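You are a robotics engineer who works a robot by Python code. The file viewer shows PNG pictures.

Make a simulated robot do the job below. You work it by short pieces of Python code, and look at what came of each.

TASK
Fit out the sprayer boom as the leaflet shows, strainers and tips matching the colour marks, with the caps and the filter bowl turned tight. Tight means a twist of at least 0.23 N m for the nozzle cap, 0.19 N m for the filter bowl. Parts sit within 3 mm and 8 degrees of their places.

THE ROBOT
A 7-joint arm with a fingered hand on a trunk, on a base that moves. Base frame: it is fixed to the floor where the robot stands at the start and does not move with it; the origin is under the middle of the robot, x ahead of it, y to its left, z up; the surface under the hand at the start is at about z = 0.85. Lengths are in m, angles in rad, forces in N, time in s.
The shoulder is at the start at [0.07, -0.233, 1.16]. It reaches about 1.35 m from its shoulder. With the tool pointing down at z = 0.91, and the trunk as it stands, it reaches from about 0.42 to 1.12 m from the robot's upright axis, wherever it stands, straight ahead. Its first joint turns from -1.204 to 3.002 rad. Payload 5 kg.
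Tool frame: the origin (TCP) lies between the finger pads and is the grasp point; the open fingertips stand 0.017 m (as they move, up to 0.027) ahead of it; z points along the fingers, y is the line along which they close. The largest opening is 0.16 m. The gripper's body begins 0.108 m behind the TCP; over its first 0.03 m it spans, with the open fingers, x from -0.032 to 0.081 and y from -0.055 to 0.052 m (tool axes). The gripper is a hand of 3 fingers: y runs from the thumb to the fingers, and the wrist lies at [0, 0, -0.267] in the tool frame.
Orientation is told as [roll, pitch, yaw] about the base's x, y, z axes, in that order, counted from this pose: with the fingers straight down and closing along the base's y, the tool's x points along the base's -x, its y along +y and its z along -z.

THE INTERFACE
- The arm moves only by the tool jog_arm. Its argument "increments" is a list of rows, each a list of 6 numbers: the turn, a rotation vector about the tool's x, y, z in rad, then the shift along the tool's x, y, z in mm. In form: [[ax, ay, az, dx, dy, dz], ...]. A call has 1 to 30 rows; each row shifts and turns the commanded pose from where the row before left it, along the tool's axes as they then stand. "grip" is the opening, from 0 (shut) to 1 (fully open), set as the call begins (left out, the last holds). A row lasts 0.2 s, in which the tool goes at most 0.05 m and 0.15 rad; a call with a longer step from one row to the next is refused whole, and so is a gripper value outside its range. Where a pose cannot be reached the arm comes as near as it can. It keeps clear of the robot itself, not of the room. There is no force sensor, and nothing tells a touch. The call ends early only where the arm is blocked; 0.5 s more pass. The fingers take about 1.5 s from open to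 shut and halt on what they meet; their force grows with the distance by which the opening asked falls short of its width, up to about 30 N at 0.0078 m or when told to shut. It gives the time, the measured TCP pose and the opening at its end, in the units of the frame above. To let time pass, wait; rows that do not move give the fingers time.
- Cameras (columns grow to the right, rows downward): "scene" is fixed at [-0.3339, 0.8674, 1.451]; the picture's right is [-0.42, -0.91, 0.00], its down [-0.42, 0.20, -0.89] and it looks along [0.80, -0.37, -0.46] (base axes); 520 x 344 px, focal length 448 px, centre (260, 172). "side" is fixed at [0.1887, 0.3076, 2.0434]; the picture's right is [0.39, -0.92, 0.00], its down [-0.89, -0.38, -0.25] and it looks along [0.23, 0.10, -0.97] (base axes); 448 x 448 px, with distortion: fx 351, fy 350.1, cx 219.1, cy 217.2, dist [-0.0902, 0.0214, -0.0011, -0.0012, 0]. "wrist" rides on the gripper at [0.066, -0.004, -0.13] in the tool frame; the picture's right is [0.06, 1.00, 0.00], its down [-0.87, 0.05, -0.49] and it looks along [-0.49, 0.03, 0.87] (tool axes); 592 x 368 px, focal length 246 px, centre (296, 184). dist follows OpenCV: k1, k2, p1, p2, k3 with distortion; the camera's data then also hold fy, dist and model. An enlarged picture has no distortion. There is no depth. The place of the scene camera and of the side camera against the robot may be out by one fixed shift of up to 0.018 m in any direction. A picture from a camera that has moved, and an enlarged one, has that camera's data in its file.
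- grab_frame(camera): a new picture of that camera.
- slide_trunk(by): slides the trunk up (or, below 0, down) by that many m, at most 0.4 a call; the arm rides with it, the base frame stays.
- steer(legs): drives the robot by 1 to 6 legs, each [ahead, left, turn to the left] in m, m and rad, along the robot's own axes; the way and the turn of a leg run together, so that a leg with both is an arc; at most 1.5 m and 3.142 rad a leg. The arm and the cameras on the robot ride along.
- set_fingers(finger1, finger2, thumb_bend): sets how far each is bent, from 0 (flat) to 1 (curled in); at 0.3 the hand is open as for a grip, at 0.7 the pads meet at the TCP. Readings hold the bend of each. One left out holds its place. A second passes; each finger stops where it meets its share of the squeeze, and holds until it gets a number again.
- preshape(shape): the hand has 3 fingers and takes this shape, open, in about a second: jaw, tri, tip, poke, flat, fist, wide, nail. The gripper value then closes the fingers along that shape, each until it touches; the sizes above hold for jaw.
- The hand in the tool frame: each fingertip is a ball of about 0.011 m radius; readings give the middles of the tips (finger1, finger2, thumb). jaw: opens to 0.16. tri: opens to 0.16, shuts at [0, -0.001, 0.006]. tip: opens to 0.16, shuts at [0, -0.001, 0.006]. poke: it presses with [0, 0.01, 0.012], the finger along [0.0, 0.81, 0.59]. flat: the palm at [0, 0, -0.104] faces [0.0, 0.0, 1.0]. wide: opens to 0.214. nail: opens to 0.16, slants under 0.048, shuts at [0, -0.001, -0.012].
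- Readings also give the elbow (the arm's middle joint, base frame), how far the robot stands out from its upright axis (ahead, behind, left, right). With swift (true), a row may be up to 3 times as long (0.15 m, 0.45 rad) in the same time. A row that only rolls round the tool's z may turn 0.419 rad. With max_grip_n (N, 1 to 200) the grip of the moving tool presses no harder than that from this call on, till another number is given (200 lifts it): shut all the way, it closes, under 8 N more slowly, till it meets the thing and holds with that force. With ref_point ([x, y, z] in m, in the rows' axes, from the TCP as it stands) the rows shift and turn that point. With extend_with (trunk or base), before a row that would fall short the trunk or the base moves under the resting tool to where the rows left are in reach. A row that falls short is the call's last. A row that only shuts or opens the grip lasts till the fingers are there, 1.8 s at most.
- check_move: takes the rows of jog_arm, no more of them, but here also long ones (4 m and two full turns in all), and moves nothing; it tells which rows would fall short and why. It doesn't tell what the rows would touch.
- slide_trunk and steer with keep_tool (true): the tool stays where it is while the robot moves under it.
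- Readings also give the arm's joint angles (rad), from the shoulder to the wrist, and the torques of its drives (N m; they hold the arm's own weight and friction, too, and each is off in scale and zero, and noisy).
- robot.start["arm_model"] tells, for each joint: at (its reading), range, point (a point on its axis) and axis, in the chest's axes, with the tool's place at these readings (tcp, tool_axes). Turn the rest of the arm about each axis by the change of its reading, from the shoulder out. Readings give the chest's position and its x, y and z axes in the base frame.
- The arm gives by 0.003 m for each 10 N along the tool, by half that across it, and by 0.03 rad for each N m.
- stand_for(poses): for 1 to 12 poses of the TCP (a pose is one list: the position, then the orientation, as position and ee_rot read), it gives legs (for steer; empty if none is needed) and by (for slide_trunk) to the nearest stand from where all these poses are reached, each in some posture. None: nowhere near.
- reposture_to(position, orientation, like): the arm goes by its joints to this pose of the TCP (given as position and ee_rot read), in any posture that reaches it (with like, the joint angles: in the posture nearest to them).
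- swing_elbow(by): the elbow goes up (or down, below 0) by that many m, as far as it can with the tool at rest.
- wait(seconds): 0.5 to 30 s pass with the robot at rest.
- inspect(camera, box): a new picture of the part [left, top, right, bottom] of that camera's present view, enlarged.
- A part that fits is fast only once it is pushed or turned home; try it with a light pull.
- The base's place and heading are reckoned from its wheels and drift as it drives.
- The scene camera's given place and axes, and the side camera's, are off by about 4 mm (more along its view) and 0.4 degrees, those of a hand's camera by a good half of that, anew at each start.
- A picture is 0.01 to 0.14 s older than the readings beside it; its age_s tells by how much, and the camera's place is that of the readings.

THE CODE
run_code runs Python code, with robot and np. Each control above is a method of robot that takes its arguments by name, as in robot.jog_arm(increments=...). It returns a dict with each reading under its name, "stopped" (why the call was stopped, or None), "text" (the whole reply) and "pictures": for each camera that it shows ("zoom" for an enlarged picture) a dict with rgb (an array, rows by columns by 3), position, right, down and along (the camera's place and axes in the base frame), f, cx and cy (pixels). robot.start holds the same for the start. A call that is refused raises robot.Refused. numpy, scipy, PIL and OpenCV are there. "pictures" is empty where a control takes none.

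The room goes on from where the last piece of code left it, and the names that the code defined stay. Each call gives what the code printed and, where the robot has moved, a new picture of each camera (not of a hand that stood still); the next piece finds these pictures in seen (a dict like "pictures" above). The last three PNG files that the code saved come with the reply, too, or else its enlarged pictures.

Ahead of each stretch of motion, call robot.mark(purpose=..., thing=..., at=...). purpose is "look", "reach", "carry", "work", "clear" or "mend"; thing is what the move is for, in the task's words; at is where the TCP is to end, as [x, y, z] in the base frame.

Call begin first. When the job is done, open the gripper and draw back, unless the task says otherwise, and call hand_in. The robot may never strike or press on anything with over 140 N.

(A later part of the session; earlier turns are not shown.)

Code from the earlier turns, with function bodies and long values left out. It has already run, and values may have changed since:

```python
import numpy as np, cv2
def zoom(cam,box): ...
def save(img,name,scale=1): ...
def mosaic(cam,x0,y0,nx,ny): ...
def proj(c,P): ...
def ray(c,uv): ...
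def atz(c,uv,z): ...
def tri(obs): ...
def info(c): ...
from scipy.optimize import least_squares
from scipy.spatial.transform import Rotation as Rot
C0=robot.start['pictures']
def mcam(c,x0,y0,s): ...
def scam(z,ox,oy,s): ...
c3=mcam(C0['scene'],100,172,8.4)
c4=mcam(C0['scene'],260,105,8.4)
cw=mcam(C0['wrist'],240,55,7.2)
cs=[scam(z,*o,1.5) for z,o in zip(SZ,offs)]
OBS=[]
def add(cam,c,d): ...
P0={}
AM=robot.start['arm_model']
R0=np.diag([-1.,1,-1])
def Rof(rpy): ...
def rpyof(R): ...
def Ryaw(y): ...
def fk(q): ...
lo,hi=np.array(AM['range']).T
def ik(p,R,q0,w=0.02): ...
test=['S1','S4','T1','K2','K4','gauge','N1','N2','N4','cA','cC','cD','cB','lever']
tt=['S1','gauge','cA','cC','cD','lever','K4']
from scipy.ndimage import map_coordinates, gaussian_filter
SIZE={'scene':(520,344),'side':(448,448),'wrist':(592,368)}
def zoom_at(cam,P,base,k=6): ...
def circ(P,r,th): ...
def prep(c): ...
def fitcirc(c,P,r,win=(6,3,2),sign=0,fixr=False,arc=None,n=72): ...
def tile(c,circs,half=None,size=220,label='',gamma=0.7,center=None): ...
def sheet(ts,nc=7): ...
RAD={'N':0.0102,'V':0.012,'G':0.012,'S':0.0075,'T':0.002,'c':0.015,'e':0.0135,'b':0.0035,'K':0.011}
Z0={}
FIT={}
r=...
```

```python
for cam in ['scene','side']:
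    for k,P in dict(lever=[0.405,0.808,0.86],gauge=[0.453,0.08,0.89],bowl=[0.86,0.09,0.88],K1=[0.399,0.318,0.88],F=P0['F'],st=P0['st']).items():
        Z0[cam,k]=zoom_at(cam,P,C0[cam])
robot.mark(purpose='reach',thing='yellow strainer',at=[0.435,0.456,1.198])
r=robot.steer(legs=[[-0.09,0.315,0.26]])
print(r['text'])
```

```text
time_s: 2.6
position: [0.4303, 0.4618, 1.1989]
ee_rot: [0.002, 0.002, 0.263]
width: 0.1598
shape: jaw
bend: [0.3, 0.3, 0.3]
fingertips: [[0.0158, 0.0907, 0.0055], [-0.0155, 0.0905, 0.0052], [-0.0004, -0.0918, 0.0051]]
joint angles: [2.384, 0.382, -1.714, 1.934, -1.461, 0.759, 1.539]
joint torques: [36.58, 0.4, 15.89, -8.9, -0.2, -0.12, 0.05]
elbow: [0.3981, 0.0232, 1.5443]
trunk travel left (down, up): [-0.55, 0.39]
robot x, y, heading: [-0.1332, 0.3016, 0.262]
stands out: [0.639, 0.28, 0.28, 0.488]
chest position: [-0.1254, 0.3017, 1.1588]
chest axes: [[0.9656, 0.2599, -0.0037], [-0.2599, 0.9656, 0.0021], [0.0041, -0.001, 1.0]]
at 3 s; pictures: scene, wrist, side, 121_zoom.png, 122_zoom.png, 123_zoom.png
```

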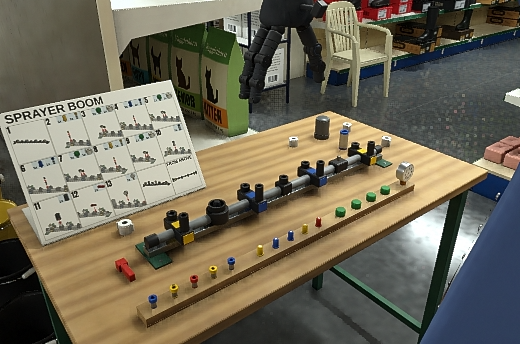

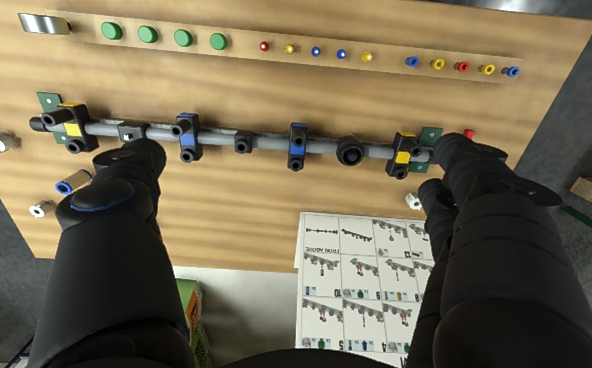

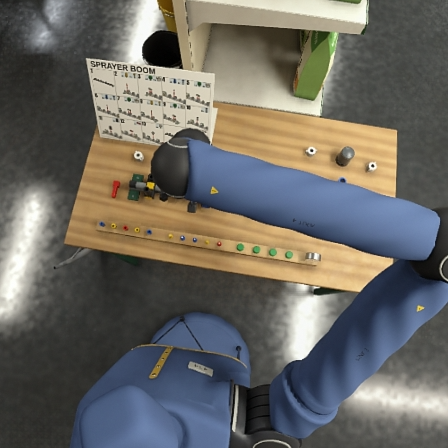

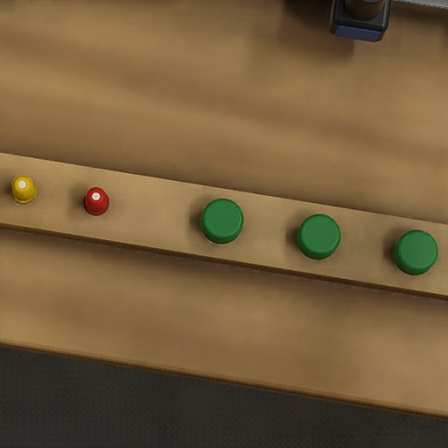

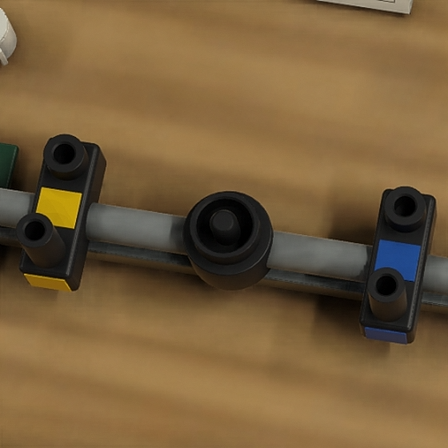

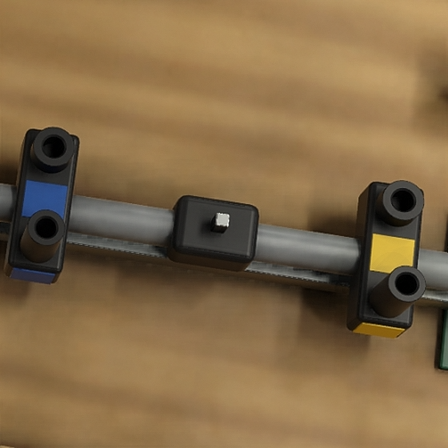

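```python
W1=seen['wrist'];ST1=r
print(info(W1))
approx=dict(S1=(514,71),S2=(490,68),S3=(464,66),S4=(439,63),S5=(414,61),T1=(367,56),T2=(342,54),T3=(316,51),T4=(290,48),T5=(264,46),K2=(184,37),K3=(148,34),K4=(111,30),N1=(414,141),N2=(301,133),N3=(177,128),N4=(50,121),V1=(402,174),V2=(296,164),V3=(187,158),V4=(73,148),G=(241,148),cB=(37,210))
for k,uv in approx.items(): print(k,proj(W1,P0[k]).round(1),uv)
a=mosaic('wrist',296,205,2,3);save(np.rot90(a,2),'a.png',1.3)
```

```text
{'position': array([0.3694, 0.4414, 1.3288]), 'right': array([-0.3209,  0.9471, -0.0011]), 'down': array([0.8251, 0.2801, 0.4906]), 'along': array([ 0.4649,  0.1565, -0.8715]), 'f': 245.5, 'cx': 296.0, 'cy': 184.0, 'age_s': 0.017}
S1 [511.4  69.8] (514, 71)
S2 [486.8  67.2] (490, 68)
S3 [461.8  64.5] (464, 66)
S4 [436.6  61.7] (439, 63)
S5 [411.3  58.9] (414, 61)
T1 [367.2  53.9] (367, 56)
T2 [341.1  51.2] (342, 54)
T3 [314.6  48.2] (316, 51)
T4 [287.9  45.2] (290, 48)
T5 [261.1  42.3] (264, 46)
K2 [179.4  33.2] (184, 37)
K3 [143.   29.1] (148, 34)
K4 [106.   25.1] (111, 30)
N1 [414.2 148.5] (414, 141)
N2 [296.7 138.1] (301, 133)
N3 [173.5 126.9] (177, 128)
N4 [ 43.9 115.2] (50, 121)
V1 [399.3 171.7] (402, 174)
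V2 [294.  162.6] (296, 164)
V3 [183.8 153.2] (187, 158)
V4 [ 68.8 143.6] (73, 148)
G [238.9 143.9] (241, 148)
cB [138.5 224.2] (37, 210)
Traceback (most recent call last):
  File "code11", line 5, in <module>
    a=mosaic('wrist',296,205,2,3);save(np.rot90(a,2),'a.png',1.3)
  File "code2", line 16, in mosaic
    z=zoom(cam,[x0+i*w,y0+j*h,x0+(i+1)*w,y0+(j+1)*h])
  File "code2", line 2, in zoom
    r=robot.inspect(camera=cam,box=box)
Refused: 389.0 is not a number from 0 to 368
at 3 s; pictures: 127_zoom.png, 128_zoom.png, 129_zoom.png
```

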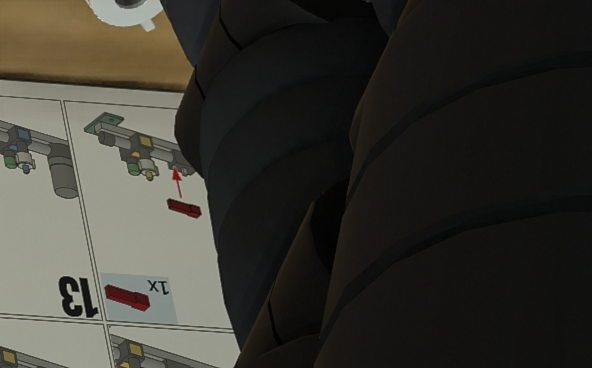

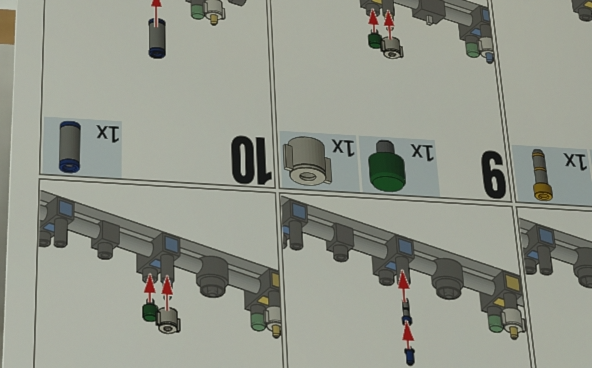

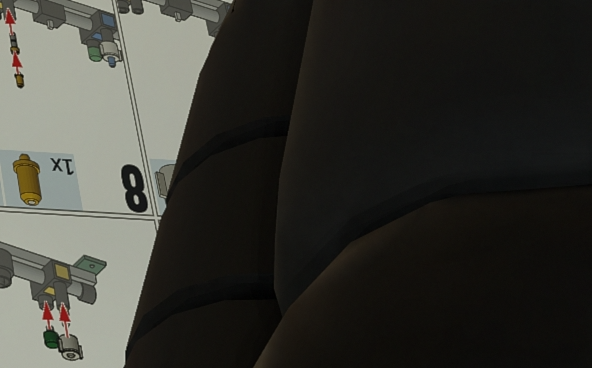

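```python
a=mosaic('wrist',296,205,2,2);save(np.rot90(a,2),'a.png',1.3)
b=mosaic('wrist',330,15,2,3);save(b,'b.png',1.2)
c=mosaic('wrist',10,0,3,3);save(c,'c.png',0.9)
```

```text
at 3 s; pictures: a.png, b.png, c.png
```

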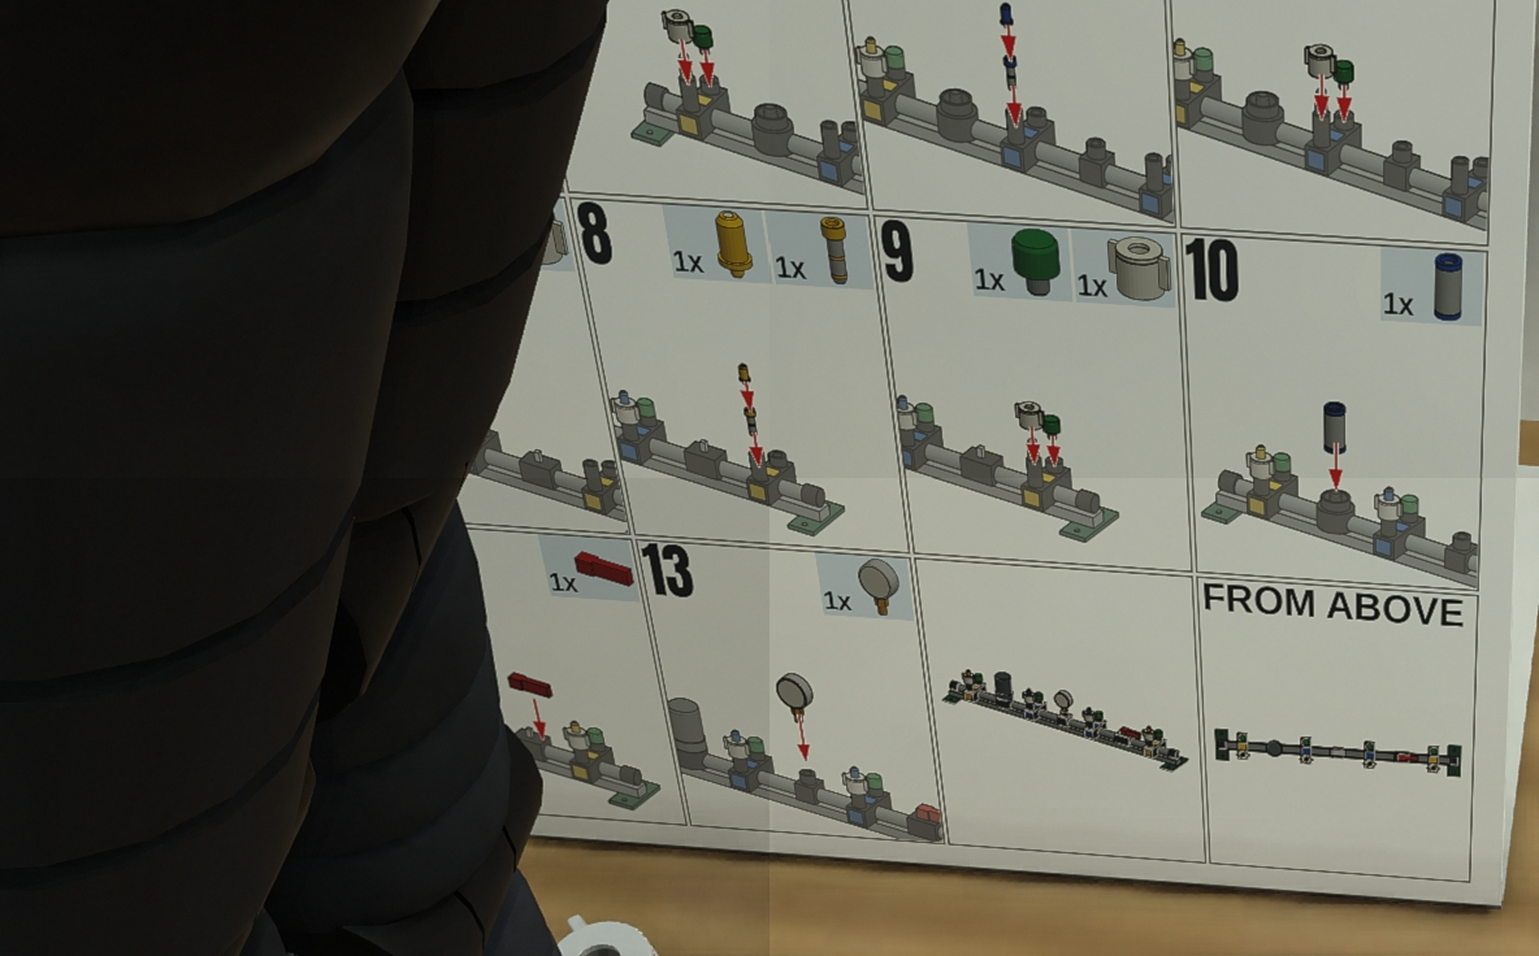

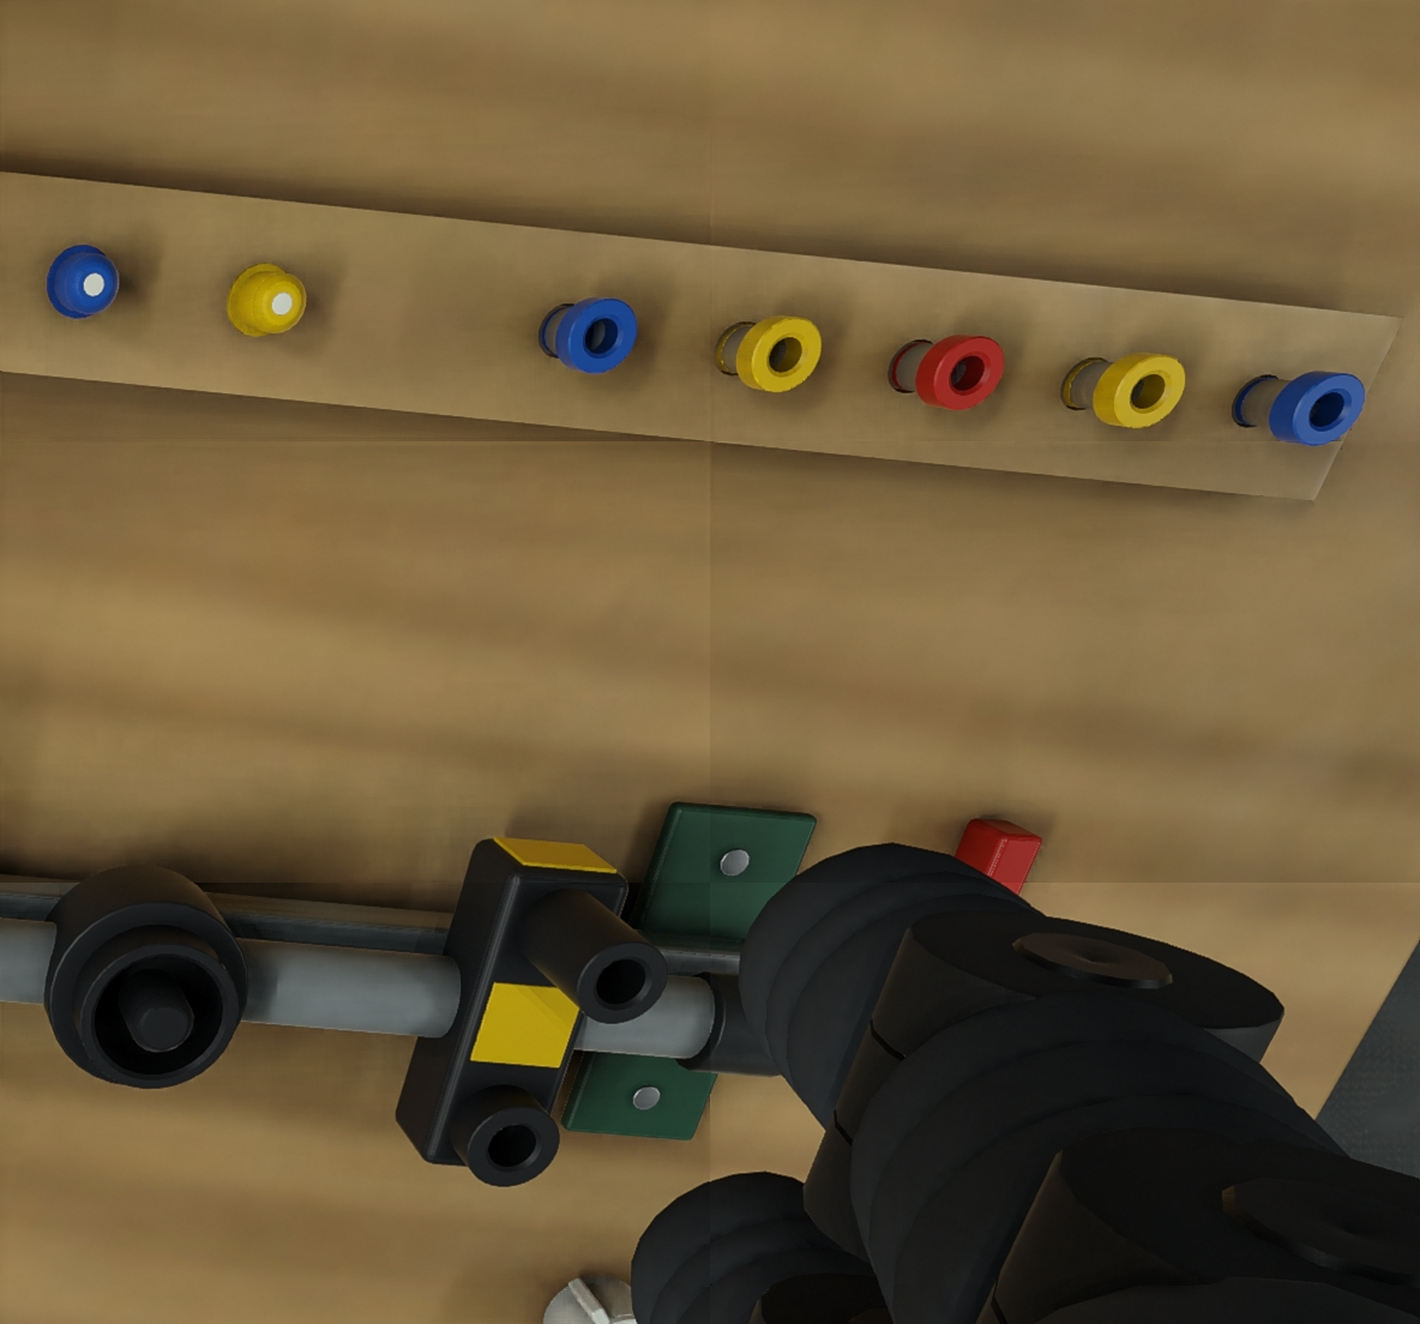

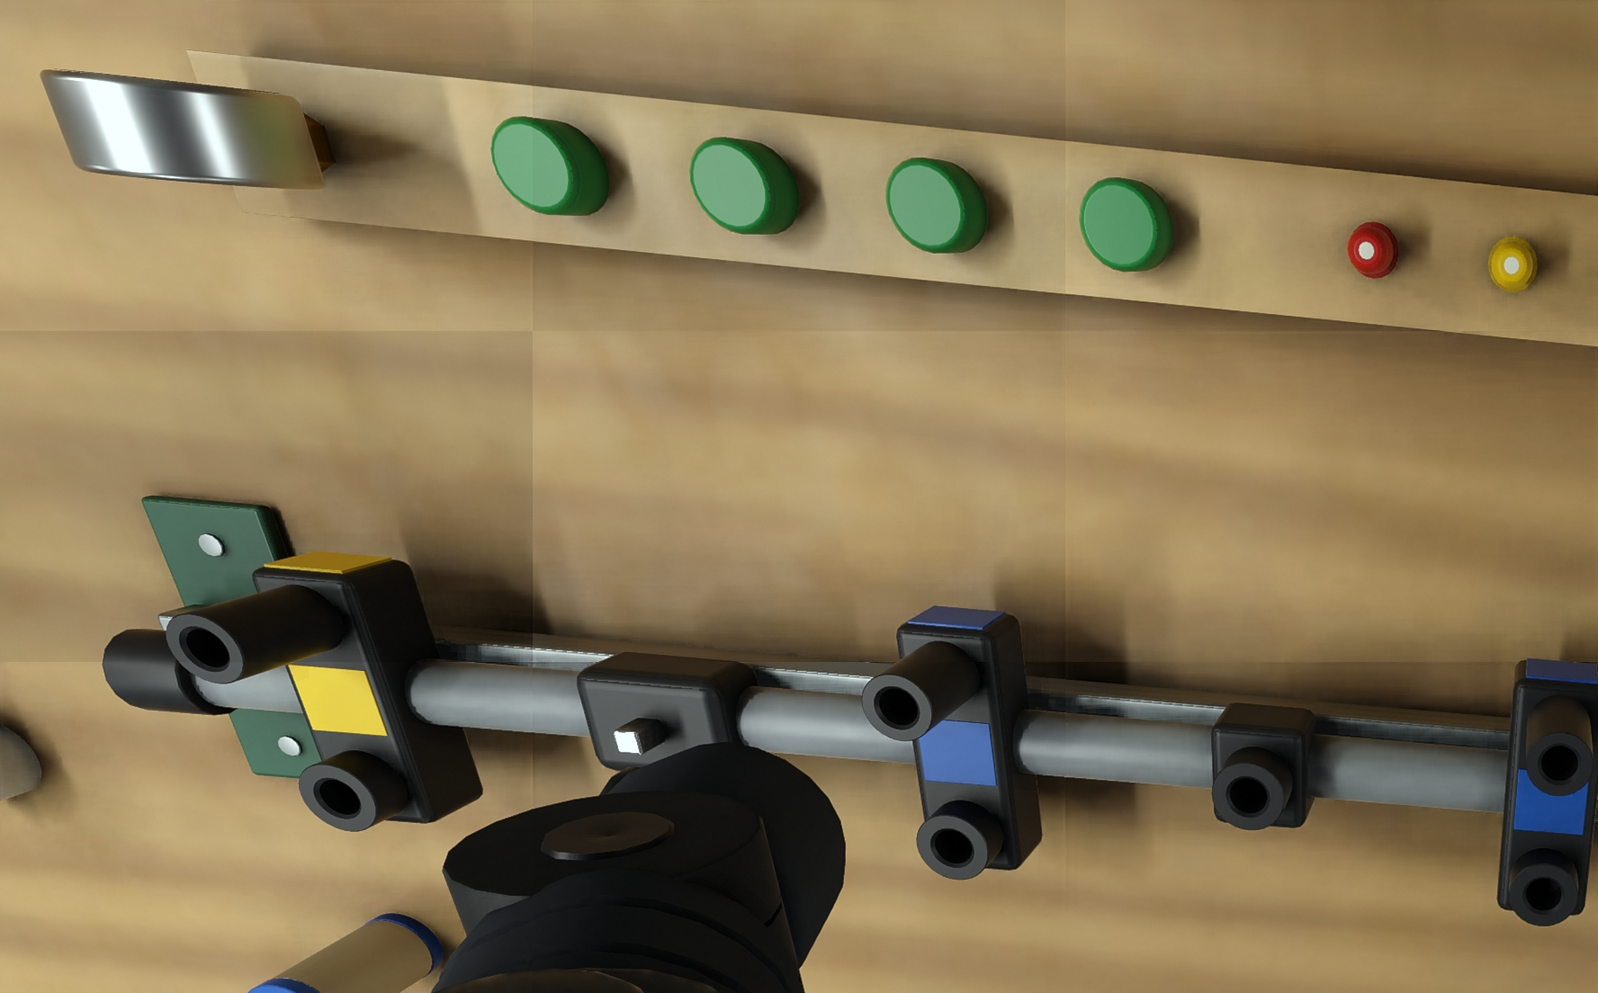

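```python
cb=mcam(W1,330,15,7.2);cc_=mcam(W1,10,0,5.4)
w1obs={}
for k,uv in dict(T2=(93,285),T1=(281,303),S5=(602,335),S4=(787,354),S3=(969,372),S2=(1149,390),S1=(1328,409),b1=(734,862),N1=(622,982),V1=(513,1146)).items(): w1obs[k]=(cb,uv)
for k,uv in dict(T5=(1366,250),T4=(1511,265),b3=(211,545),b4=(289,746),N4=(205,648),V4=(337,796),N3=(897,707),V3=(952,846),G=(1249,796),N2=(1559,763),V2=(1543,893)).items(): w1obs[k]=(cc_,uv)
RAD.update(N=0.01035,c=0.0147,e=0.0139,T=0.0022)
ts=[]
for k,(c,uv) in w1obs.items():
    P=atz(c,uv,P0[k][2]);z=zoom_at('wrist',P,W1);Z0['w1',k]=z
    Pf,rr,e=fitcirc(z,P,RAD[k[0]],win=(4,2,2));FIT['w1',k]=(Pf,rr,e)
    ts.append(tile(z,[(Pf,rr)],label='%s %.2f %.2f'%(k,rr*1e3,e)))
save(sheet(ts),'a.png')
# views: name -> dict(kind, cam(base data), obs{name: normalized uv}, pose)
def nuv(c,P):
    d=np.asarray(P)-c['position'];return np.array([d@c['right'],d@c['down']])/(d@c['along'])
def camR(c):
    M=np.stack([c['right'],c['down'],c['along']],1);U,_,Vt=np.linalg.svd(M);return U@Vt
VIEWS={}
for nm,kind,c in [('scene','scene',C0['scene']),('side','side',C0['side']),('wrist','w0',C0['wrist']),('w1','w',W1)]:
    VIEWS[nm]=dict(kind=kind,c=info(c),obs={k:nuv(Z0[cm,k],FIT[cm,k][0]) for (cm,k) in FIT if cm==nm and k[0]!='K'})
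def corr(c,x):
    R=camR(c);Rn=R@Rot.from_rotvec(x[3:6]).as_matrix()
    return c['position']+R@x[:3],Rn
def bundle(verbose=True,sp=0.0004,sr=0.0012):
    global PT,XC
    nm=sorted(set(k for v in VIEWS.values() for k in v['obs']))
    vn=list(VIEWS)
    idx={k:i for i,k in enumerate(nm)}
    def unpack(x):
        P=x[:3*len(nm)].reshape(-1,3);o=3*len(nm)
        return P,x[o:o+6],x[o+6:o+9],x[o+9:o+12],x[o+12:].reshape(-1,6)
    def pose(v,xv,mount,odo,sh):
        c=v['c']
        if v['kind'] in('scene','side'):
            p,R=corr(c,xv);p=p+sh
        else: p,R=corr(c,xv+mount)
        if v['kind']!='w':
            Rz=Rot.from_euler('z',odo[2]).as_matrix();p=Rz@p+[odo[0],odo[1],0];R=Rz@R
        return p,R
    def f(x,detail=False):
        P,mount,odo,sh,XV=unpack(x);res=[];det={}
        for n,xv in zip(vn,XV):
            v=VIEWS[n];p,R=pose(v,xv,mount,odo,sh)
            ks=list(v['obs']);d=(P[[idx[k] for k in ks]]-p)@R
            e=(d[:,:2]/d[:,2:]-np.array([v['obs'][k] for k in ks]))*d[:,2:]
            det[n]=dict(zip(ks,(e*1e3).round(2)));res.append(e.ravel()/0.0001)
            res.append(xv/([.004,.004,.006,.006,.006,.006] if v['kind'] in('scene','side') else [sp]*3+[sr]*3))
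        res+= [mount/[.0025,.0025,.003,.004,.004,.004],odo/[.008,.008,.01],sh/0.01]
        for g in [['N1','N2','N3','N4'],['V1','V2','V3','V4'],['S1','S2','S3','S4','S5'],['T1','T2','T3','T4','T5'],['cA','cB','cC','cD'],['b1','b3','b4']]:
            zz=P[[idx[k] for k in g],2];res.append((zz-zz.mean())/0.00005)
        if detail: return det
        return np.concatenate(res)
    x0=np.r_[np.array([PT.get(k,P0.get(k)) for k in nm]).ravel(),np.zeros(12+6*len(vn))]
    s=least_squares(f,x0,loss='soft_l1',f_scale=2.0,x_scale=1e-3)
    P,mount,odo,sh,XV=unpack(s.x)
    PT.update(dict(zip(nm,P)))
    XC=dict(mount=mount,odo=odo,sh=sh,pose={n:pose(VIEWS[n],xv,mount,odo,sh) for n,xv in zip(vn,XV)},xv=dict(zip(vn,XV)))
    det=f(s.x,True)
    if verbose:
        print('mount',mount*1e3,'odo',odo*1e3,'sh',sh*1e3)
        for n in vn: print(n,(XC['xv'][n]*1e3).round(2),'rms %.3f max %.2f'%(np.sqrt(np.mean(np.array(list(det[n].values()))**2)),np.abs(list(det[n].values())).max()))
    return det
PT={}
det=bundle()
for k in sorted(PT): print(k,PT[k])
```

```text
mount [ 0.3392 -0.2652  0.0317 -1.152  -0.6922  1.7601] odo [ 4.2586 -0.5802  3.9351] sh [ 4.407  -3.6322  2.4019]
scene [ 0.17 -1.06 -0.34 -2.14 -8.   -0.24] rms 0.052 max 0.13
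side [ 0.42 -0.14  1.53 -0.86 -6.82  4.85] rms 0.075 max 0.17
wrist [ 0.   -0.    0.01  0.42 -0.36 -0.13] rms 0.052 max 0.11
w1 [ 0.   -0.   -0.01 -0.53  0.3   0.29] rms 0.037 max 0.09
G [0.5501 0.3997 0.9181]
N1 [0.4527 0.6846 0.9401]
N2 [0.4995 0.4903 0.9401]
N3 [0.5463 0.2959 0.9401]
N4 [0.593  0.1017 0.9401]
S1 [0.2917 0.7897 0.8921]
S2 [0.3016 0.7489 0.8921]
S3 [0.3113 0.7081 0.8921]
S4 [0.3212 0.6673 0.8921]
S5 [0.3309 0.6265 0.8921]
T1 [0.3478 0.5566 0.8913]
T2 [0.3576 0.5159 0.8913]
T3 [0.3674 0.4752 0.8913]
T4 [0.3772 0.4343 0.8913]
T5 [0.387  0.3935 0.8913]
V1 [0.507  0.6977 0.9162]
V2 [0.5537 0.5034 0.9162]
V3 [0.6006 0.3092 0.9162]
V4 [0.6472 0.1149 0.9162]
b1 [0.4297 0.746  0.8577]
b3 [0.6003 0.0368 0.8577]
b4 [0.6702 0.0536 0.8577]
cA [0.5743 0.793  0.8763]
cB [0.8358 0.2169 0.8763]
cC [ 0.8668 -0.0098  0.8763]
cD [ 0.7134 -0.0566  0.8763]
el [0.7507 0.0828 0.9103]
at 3 s; pictures: a.png
```

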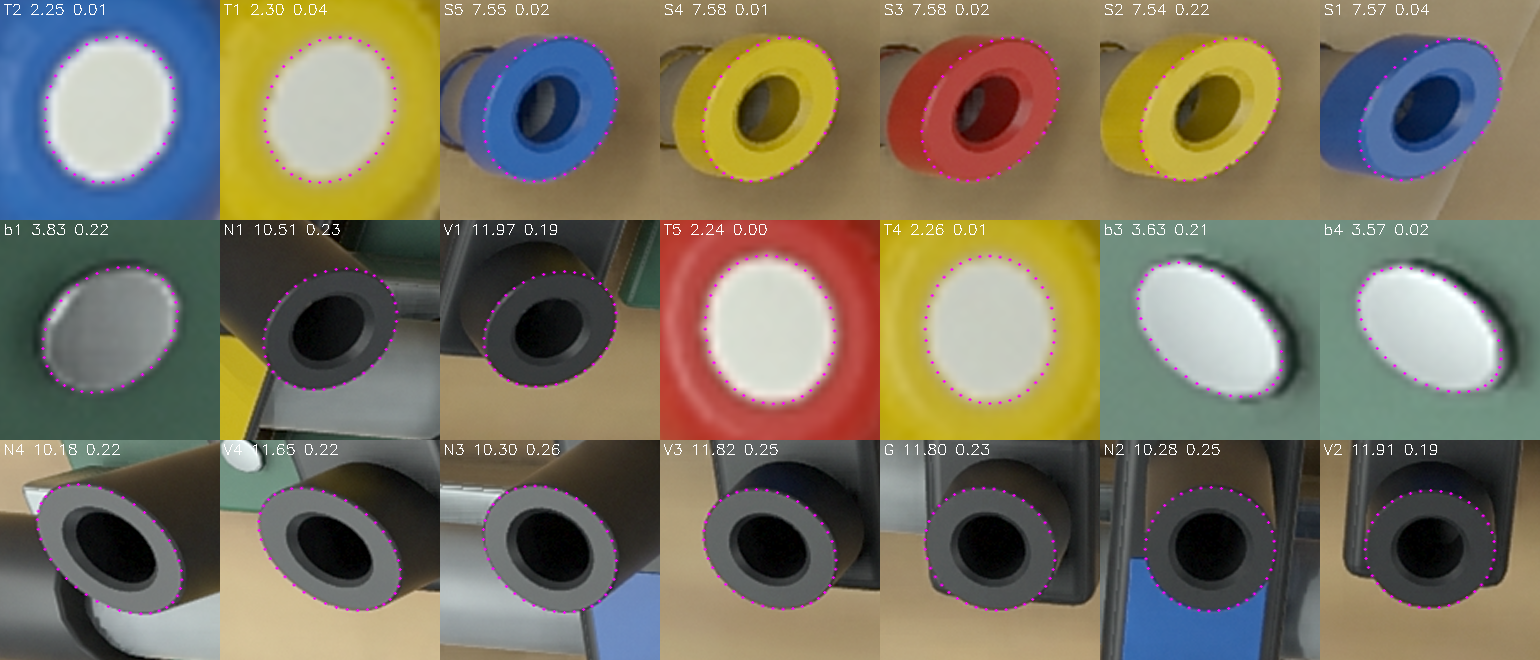

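```python
def setpose(z,p,R):
    d=dict(z);d['position']=np.array(p);d['right'],d['down'],d['along']=R.T;return d
def fx(z,view): return setpose(z,*XC['pose'][view])
def elev(c,P,half=0.03,zr=None,ppm=7,label='',hdir=None,gamma=0.7):
    """rectified picture on the vertical plane through P that faces the camera; grid in mm"""
    P=np.array(P,float)
    if hdir is None:
        d=P-c['position'];d[2]=0;d/=np.linalg.norm(d);hdir=np.array([d[1],-d[0],0])
    if zr is None: zr=(P[2]-0.045,P[2]+0.015)
    us=np.arange(-half*1e3,half*1e3,1/ppm)/1e3;zs=np.arange(zr[1]*1e3,zr[0]*1e3,-1/ppm)/1e3
    G=P*[1,1,0]+us[None,:,None]*hdir+zs[:,None,None]*np.array([0,0,1.])
    uv=(proj(c,G)-0.5).astype(np.float32)
    im=cv2.remap((255*(c['rgb']/255.)**gamma).astype(np.uint8),uv[...,0],uv[...,1],cv2.INTER_CUBIC)
    for z in np.arange(np.ceil(zr[0]*200)*5,zr[1]*1e3,5):
        y=int(round((zr[1]*1e3-z)*ppm))
        for u in np.arange(-np.floor(half*200)*5,half*1e3,5):
            x=int(round((u+half*1e3)*ppm));cv2.circle(im,(x,y),1,(255,0,0) if abs(u)<1e-6 else (0,255,255),-1)
        if z%10==0: cv2.putText(im,'%d'%z,(0,y+4),0,0.4,(255,255,255),1)
    cv2.putText(im,label,(40,14),0,0.5,(255,255,255),1)
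    return im
def plan(c,P,half=0.03,ppm=7,label='',yaw=0.2363,gamma=0.7,circs=()):
    """rectified top view on the horizontal plane through P; up = table normal, left = along the boom to the left"""
    P=np.array(P,float);n=np.array([np.cos(yaw),np.sin(yaw),0]);l=np.array([-n[1],n[0],0])
    us=np.arange(half*1e3,-half*1e3,-1/ppm)/1e3
    G=P+us[None,:,None]*l+us[:,None,None]*n
    uv=(proj(c,G)-0.5).astype(np.float32)
    im=cv2.remap((255*(c['rgb']/255.)**gamma).astype(np.uint8),uv[...,0],uv[...,1],cv2.INTER_CUBIC)
    g=np.arange(-np.floor(half*200)*5,half*1e3,5)
    for a in g:
        for b in g: cv2.circle(im,(int(round((half*1e3-a)*ppm)),int(round((half*1e3-b)*ppm))),1,(255,0,0) if abs(a)<1e-6 or abs(b)<1e-6 else (0,255,255),-1)
    for r_ in circs:
        for t in np.linspace(0,2*np.pi,48,endpoint=False): cv2.circle(im,(int(round((half+r_*np.cos(t))*1e3*ppm*16)),int(round((half+r_*np.sin(t))*1e3*ppm*16))),14,(255,0,255),-1,cv2.LINE_AA,4)
    cv2.putText(im,label,(4,14),0,0.5,(255,255,255),1)
    return im
nU=np.array([np.cos(0.2363),np.sin(0.2363),0]);nV=np.array([-nU[1],nU[0],0]);EZ=np.array([0,0,1.])
for k in sorted(PT): print(k,round(PT[k]@nU*1e3,1),round(PT[k]@nV*1e3,1),round(PT[k][2]*1e3,1),end=' | ')
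def T2(cs_):
    return tri(cs_)
sc=lambda c:fx(c,'scene');sd=lambda c:fx(c,'side')
print()
print('F',tri([(sc(c3),(981,246)),(sd(cs[1]),(836,208))]))
print('st',tri([(sc(c4),(661,428)),(sd(cs[2]),(625,999)),(fx(cw,'wrist'),(1259,371)),(fx(cc_,'w1'),(627,742))]))
for k,a,b in [('K1',(677,875),(1119,223)),('K2',(810,811),(926,204)),('K3',(935,751),(731,184)),('K4',(1054,694),(531,163))]:
    PT[k],e=tri([(sc(c4),a),(fx(cc_,'w1'),b)]);print(k,PT[k],e,PT[k]@nU,PT[k]@nV)
PT['F']=np.r_[((PT['N1']+PT['N2']+PT['V1']+PT['V2'])/4)[:2],0.92]
PT['st']=np.r_[((PT['N3']+PT['N4']+PT['V3']+PT['V4'])/4)[:2],0.918]
print(PT['F'],PT['st'])
ts=[elev(sc(Z0['scene',k]),PT[k],half=0.025,zr=(0.84,0.9),label=k) for k in ['S2','T1','K2','cA']]
ts+=[elev(sc(Z0['scene',k]),PT[k],half=0.025,zr=(0.89,0.95),label=k) for k in ['N1','V2','F','st']]
save(sheet(ts,4),'a.png')
```

```text
G 628.4 259.8 918.1 | N1 600.3 559.6 940.1 | N2 600.5 359.8 940.1 | N3 600.4 159.8 940.1 | N4 600.3 -39.9 940.1 | S1 468.5 699.5 892.1 | S2 468.5 657.5 892.1 | S3 468.4 615.5 892.1 | S4 468.5 573.6 892.1 | S5 468.4 531.6 892.1 | T1 468.4 459.7 891.3 | T2 468.4 417.8 891.3 | T3 468.4 376.0 891.3 | T4 468.4 334.0 891.3 | T5 468.4 292.0 891.3 | V1 656.2 559.6 916.2 | V2 656.2 359.8 916.2 | V3 656.3 160.0 916.2 | V4 656.1 -39.8 916.2 | b1 592.4 624.6 857.7 | b3 592.2 -104.7 857.7 | b4 664.1 -104.8 857.7 | cA 744.0 636.6 876.3 | cB 863.3 15.2 876.3 | cC 840.4 -212.4 876.3 | cD 680.3 -222.1 876.3 | el 749.2 -95.2 910.3 | 
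F (array([0.5027, 0.5935, 0.9219]), [np.float64(0.0006499578054222212), np.float64(0.0006499578054223299)])
st (array([0.5963, 0.2056, 0.9162]), [np.float64(0.0006057239586057395), np.float64(0.0003061193518499605), np.float64(0.0006197540361428151), np.float64(0.0002435070692967831)])
K1 [0.4034 0.324  0.8868] [np.float64(0.00047038945426088746), np.float64(0.00047038945426063034)] 0.46802919780116986 0.2205425135401685
K2 [0.4162 0.2706 0.8868] [np.float64(0.00027415777217459415), np.float64(0.0002741577721745932)] 0.4680194365172628 0.1656521465586164
K3 [0.4289 0.2175 0.8868] [np.float64(0.0002406162385600663), np.float64(0.00024061623856005778)] 0.4679189844907487 0.11100514805018079
K4 [0.4417 0.1638 0.8867] [np.float64(0.00039887922491246657), np.float64(0.00039887922491239555)] 0.46780944082869047 0.05583298229304236
[0.5032 0.594  0.92  ] [0.5968 0.2054 0.918 ]
at 3 s; pictures: a.png
```

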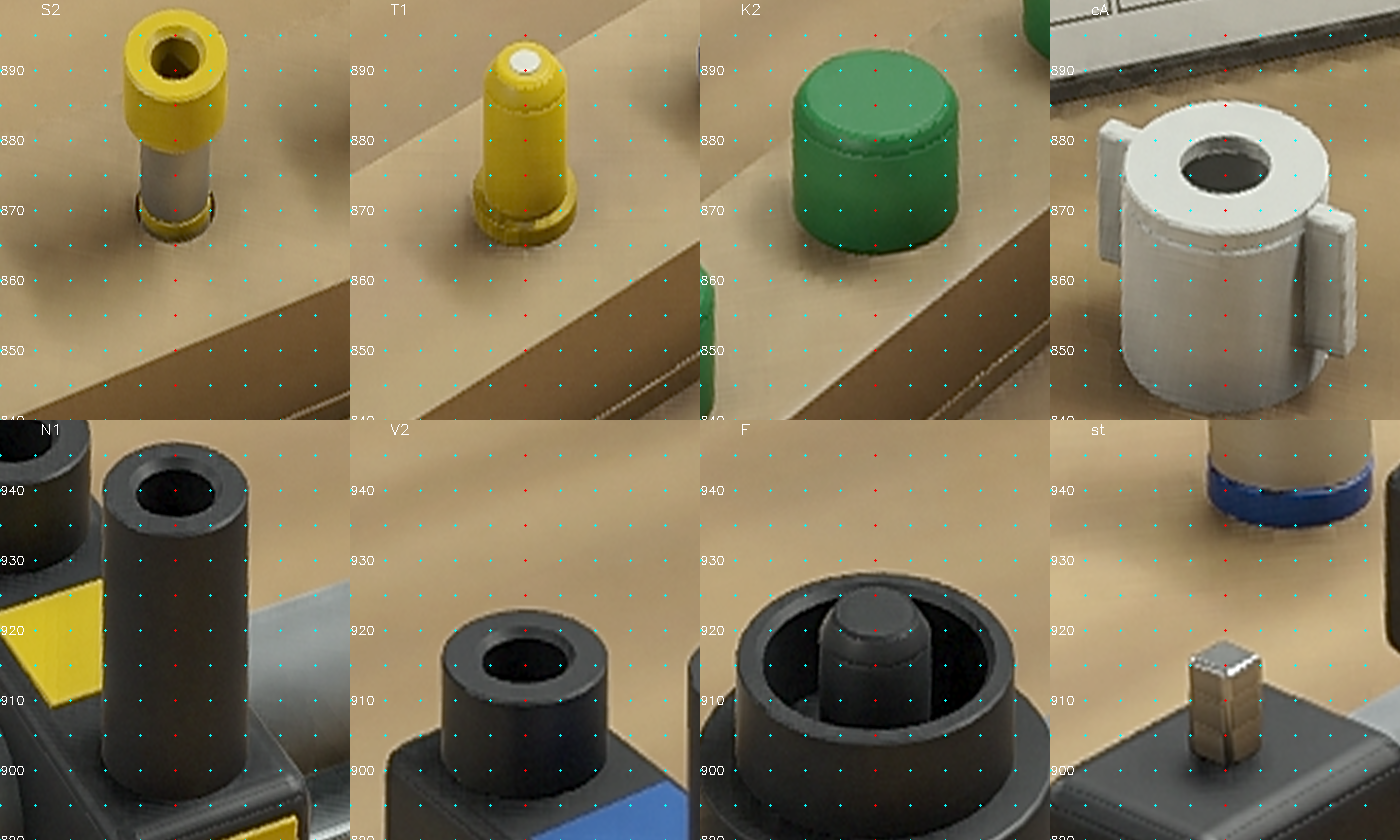

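```python
LOG=[]
def rd(r,quiet=False):
    global LAST
    LAST=r;LOG.append({k:v for k,v in r.items() if k not in('pictures','text')})
    if not quiet:
        print('t %.1f'%r['time_s'],'pos',r['position'],'rot',r['ee_rot'],'w',r['width'],'stopped',r['stopped'])
        print('   err',((np.array(r['position'])-CMD[0])*1e3).round(1),(Rot.from_matrix(Rof(r['ee_rot'])@CMD[1].T).as_rotvec()*1e3).round(1),'q',r['joint angles'],'tau',r['joint torques'])
        print('   tips',r['fingertips'],r['bend'],'chest',r['chest position'])
    return r
CMD=[np.array(ST1['position']),Rof(ST1['ee_rot'])]
def rows_for(poses,start=None):
    p,R=start or CMD;rows=[]
    for p2,R2 in poses:
        rows.append([float(x) for x in np.r_[Rot.from_matrix(R.T@R2).as_rotvec(),R.T@(p2-p)*1e3]]);p,R=np.array(p2),R2
    return rows
def jog(poses,quiet=False,**kw):
    r=robot.jog_arm(increments=rows_for(poses),**kw)
    CMD[0],CMD[1]=np.array(poses[-1][0],float),poses[-1][1]
    if r['stopped']: print('STOPPED',r['text'])
    return rd(r,quiet)
def curve(pts,blend=0.04,n=400):
    """polyline with rounded corners, densely sampled"""
    pts=[np.array(p,float) for p in pts];out=[pts[0]]
    for i in range(1,len(pts)-1):
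        a,b,c=pts[i-1],pts[i],pts[i+1]
        la,lc=np.linalg.norm(a-b),np.linalg.norm(c-b)
        bl=blend[i-1] if np.ndim(blend) else blend
        da=min(bl,la*(0.5 if i>1 else 0.9));dc=min(bl,lc*(0.5 if i<len(pts)-2 else 0.9))
        s=b+(a-b)/la*da;e=b+(c-b)/lc*dc
        for t in np.linspace(0,1,25): out.append((1-t)**2*s+2*t*(1-t)*b+t*t*e)
    out.append(pts[-1]);out=np.array(out)
    s=np.r_[0,np.cumsum(np.linalg.norm(np.diff(out,axis=0),axis=1))]
    return out,s
def path(pts,R2=None,vmax=0.045,v0=0.012,v1=0.008,acc=0.012,blend=0.04,rspan=(0,1),slow0=0,slow1=0,start=None):
    p,R=start or CMD;R2=R if R2 is None else R2
    out,s=curve([p]+list(pts),blend);Ltot=s[-1]
    rv=Rot.from_matrix(R.T@R2).as_rotvec();ang=np.linalg.norm(rv)
    ss=np.linspace(0,Ltot,1500)
    v=np.minimum(vmax,np.minimum(np.sqrt(v0**2+2*acc*np.clip(ss-slow0,0,None)),np.sqrt(v1**2+2*acc*np.clip(Ltot-slow1-ss,0,None))))
    fr=np.clip((ss/Ltot-rspan[0])/(rspan[1]-rspan[0]),0,1)
    dt=np.maximum(np.diff(ss)/((v[1:]+v[:-1])/2),np.diff(fr)*ang/0.14)
    t=np.r_[0,np.cumsum(dt)];N=max(1,int(np.ceil(t[-1]-1e-6)))
    poses=[]
    for k in range(1,N+1):
        sk=np.interp(t[-1]*k/N,t,ss);f=np.interp(sk,ss,fr)
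        poses.append((np.array([np.interp(sk,s,out[:,i]) for i in range(3)]),R@Rot.from_rotvec(rv*f).as_matrix()))
    return poses
def go(pts,R2=None,grip=None,force=None,quiet=False,**kw):
    poses=path(pts,R2,**kw);k={}
    if grip is not None: k['grip']=float(grip)
    if force is not None: k['max_grip_n']=force
    while len(poses)>30:
        r=jog(poses[:30],True,**k);poses=poses[30:];k={}
        if r['stopped']: return r
    return jog(poses,quiet,**k)
def mark(purpose,thing,at): robot.mark(purpose=purpose,thing=thing,at=[round(float(x),4) for x in at])
YAW=2.0
tgt=PT['S2']+[0,0,0.045]
poses=path([tgt+[0,0,0.06],tgt],Ryaw(YAW),rspan=(0,0.85))
print(len(poses),robot.check_move(increments=rows_for(poses))['text'])
mark('reach','yellow strainer',tgt)
r=rd(robot.preshape(shape='tri'))
r=jog(poses,grip=0.2)
```

```text
16 every row is in reach
fingertips at the last pose, as now bent (base frame): [[0.226, 0.698, 0.932], [0.213, 0.725, 0.932], [0.385, 0.787, 0.933]]
t 3.5 pos [0.4326, 0.4598, 1.1985] rot [0.002, 0.002, 0.263] w 0.1598 stopped None
   err [ 2.3 -2.  -0.4] [0. 0. 0.] q [2.384, 0.382, -1.714, 1.934, -1.459, 0.759, 1.539] tau [36.08, -0.69, 16.16, -9.32, -0.09, -0.03, 0.11]
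   tips [[0.0158, 0.0907, 0.0055], [-0.0155, 0.0905, 0.0052], [-0.0004, -0.0918, 0.0051]] [0.3, 0.3, 0.3] chest [-0.1273, 0.3013, 1.1599]
t 7.6 pos [0.3021, 0.747, 0.9371] rot [-0.004, -0.001, 2.001] w 0.0321 stopped None
   err [ 0.5 -1.9 -0. ] [ 2.6 -3.2  1. ] q [2.274, -0.22, -1.953, 1.796, -0.88, 0.545, 0.34] tau [37.84, 16.92, 15.07, -7.74, -0.18, -0.04, 0.12]
   tips [[0.0154, 0.026, 0.0053], [-0.0146, 0.0264, 0.0064], [-0.0006, -0.0271, 0.0052]] [0.62, 0.62, 0.62] chest [-0.1263, 0.3036, 1.1585]
at 8 s; pictures: scene, wrist, side
```

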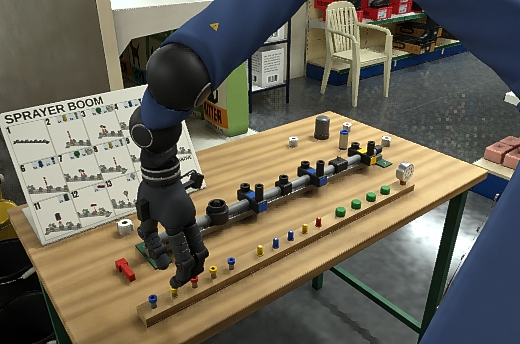

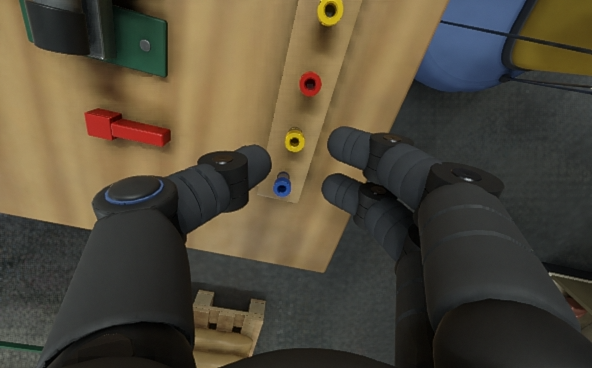

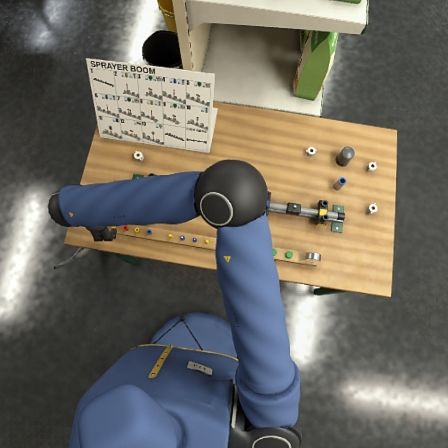

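```python
def wcam(c):
    p,R=corr(c,XC['mount']);return setpose(c,p,R)
def visible(c,P,m=12):
    if (P-c['position'])@c['along']<0.05: return False
    u,v=proj(c,P);return m<u<592-m and m<v<368-m
def measure(keys,show='m.png',win=(25,10,4,2),base=None,k=6,pose=None):
    W=base or robot.grab_frame(camera='wrist')['pictures']['wrist']
    Wc=wcam(W) if pose is None else setpose(W,*pose)
    out={};ts=[]
    for kk in keys:
        if not visible(Wc,PT[kk]): print(kk,'not in view');continue
        z=zoom_at('wrist',PT[kk],Wc,k);zc=setpose(z,Wc['position'],camR(Wc))
        r0=RAD.get(kk,RAD.get(kk[0]))
        P,rr,e=fitcirc(zc,PT[kk],r0,win=win[:2],fixr=True)
        P,rr,e=fitcirc(zc,P,r0,win=win[2:])
        out[kk]=dict(uv=nuv(zc,P),P=P,r=rr,e=e,z=z)
        ts.append(tile(zc,[(P,rr)],label='%s %.2f %.2f'%(kk,rr*1e3,e)))
        print(kk,'d',((P-PT[kk])*1e3).round(2),'r %.2f e %.2f'%(rr*1e3,e))
    if show and ts: save(sheet(ts,min(7,len(ts))),show)
    return W,out
W2,M2=measure(['S1','S2','S3','S4','b1'])
save(zoom('wrist',[200,110,400,234])['rgb'],'a.png',2)
zs=zoom('scene',[140,215,260,315]);save((255*(zs['rgb']/255.)**0.6),'b.png',2)
```

```text
S1 d [ 0.13 -1.37  0.  ] r 7.46 e 0.21
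S2 d [ 0.56 -1.42  0.  ] r 7.26 e 0.25
S3 d [ 1.08 -2.15  0.  ] r 7.29 e 0.33
S4 d [-0.14 -0.93  0.  ] r 7.49 e 0.34
b1 d [-0.02 -0.15  0.  ] r 3.62 e 0.47
at 8 s; pictures: m.png, a.png, b.png
```

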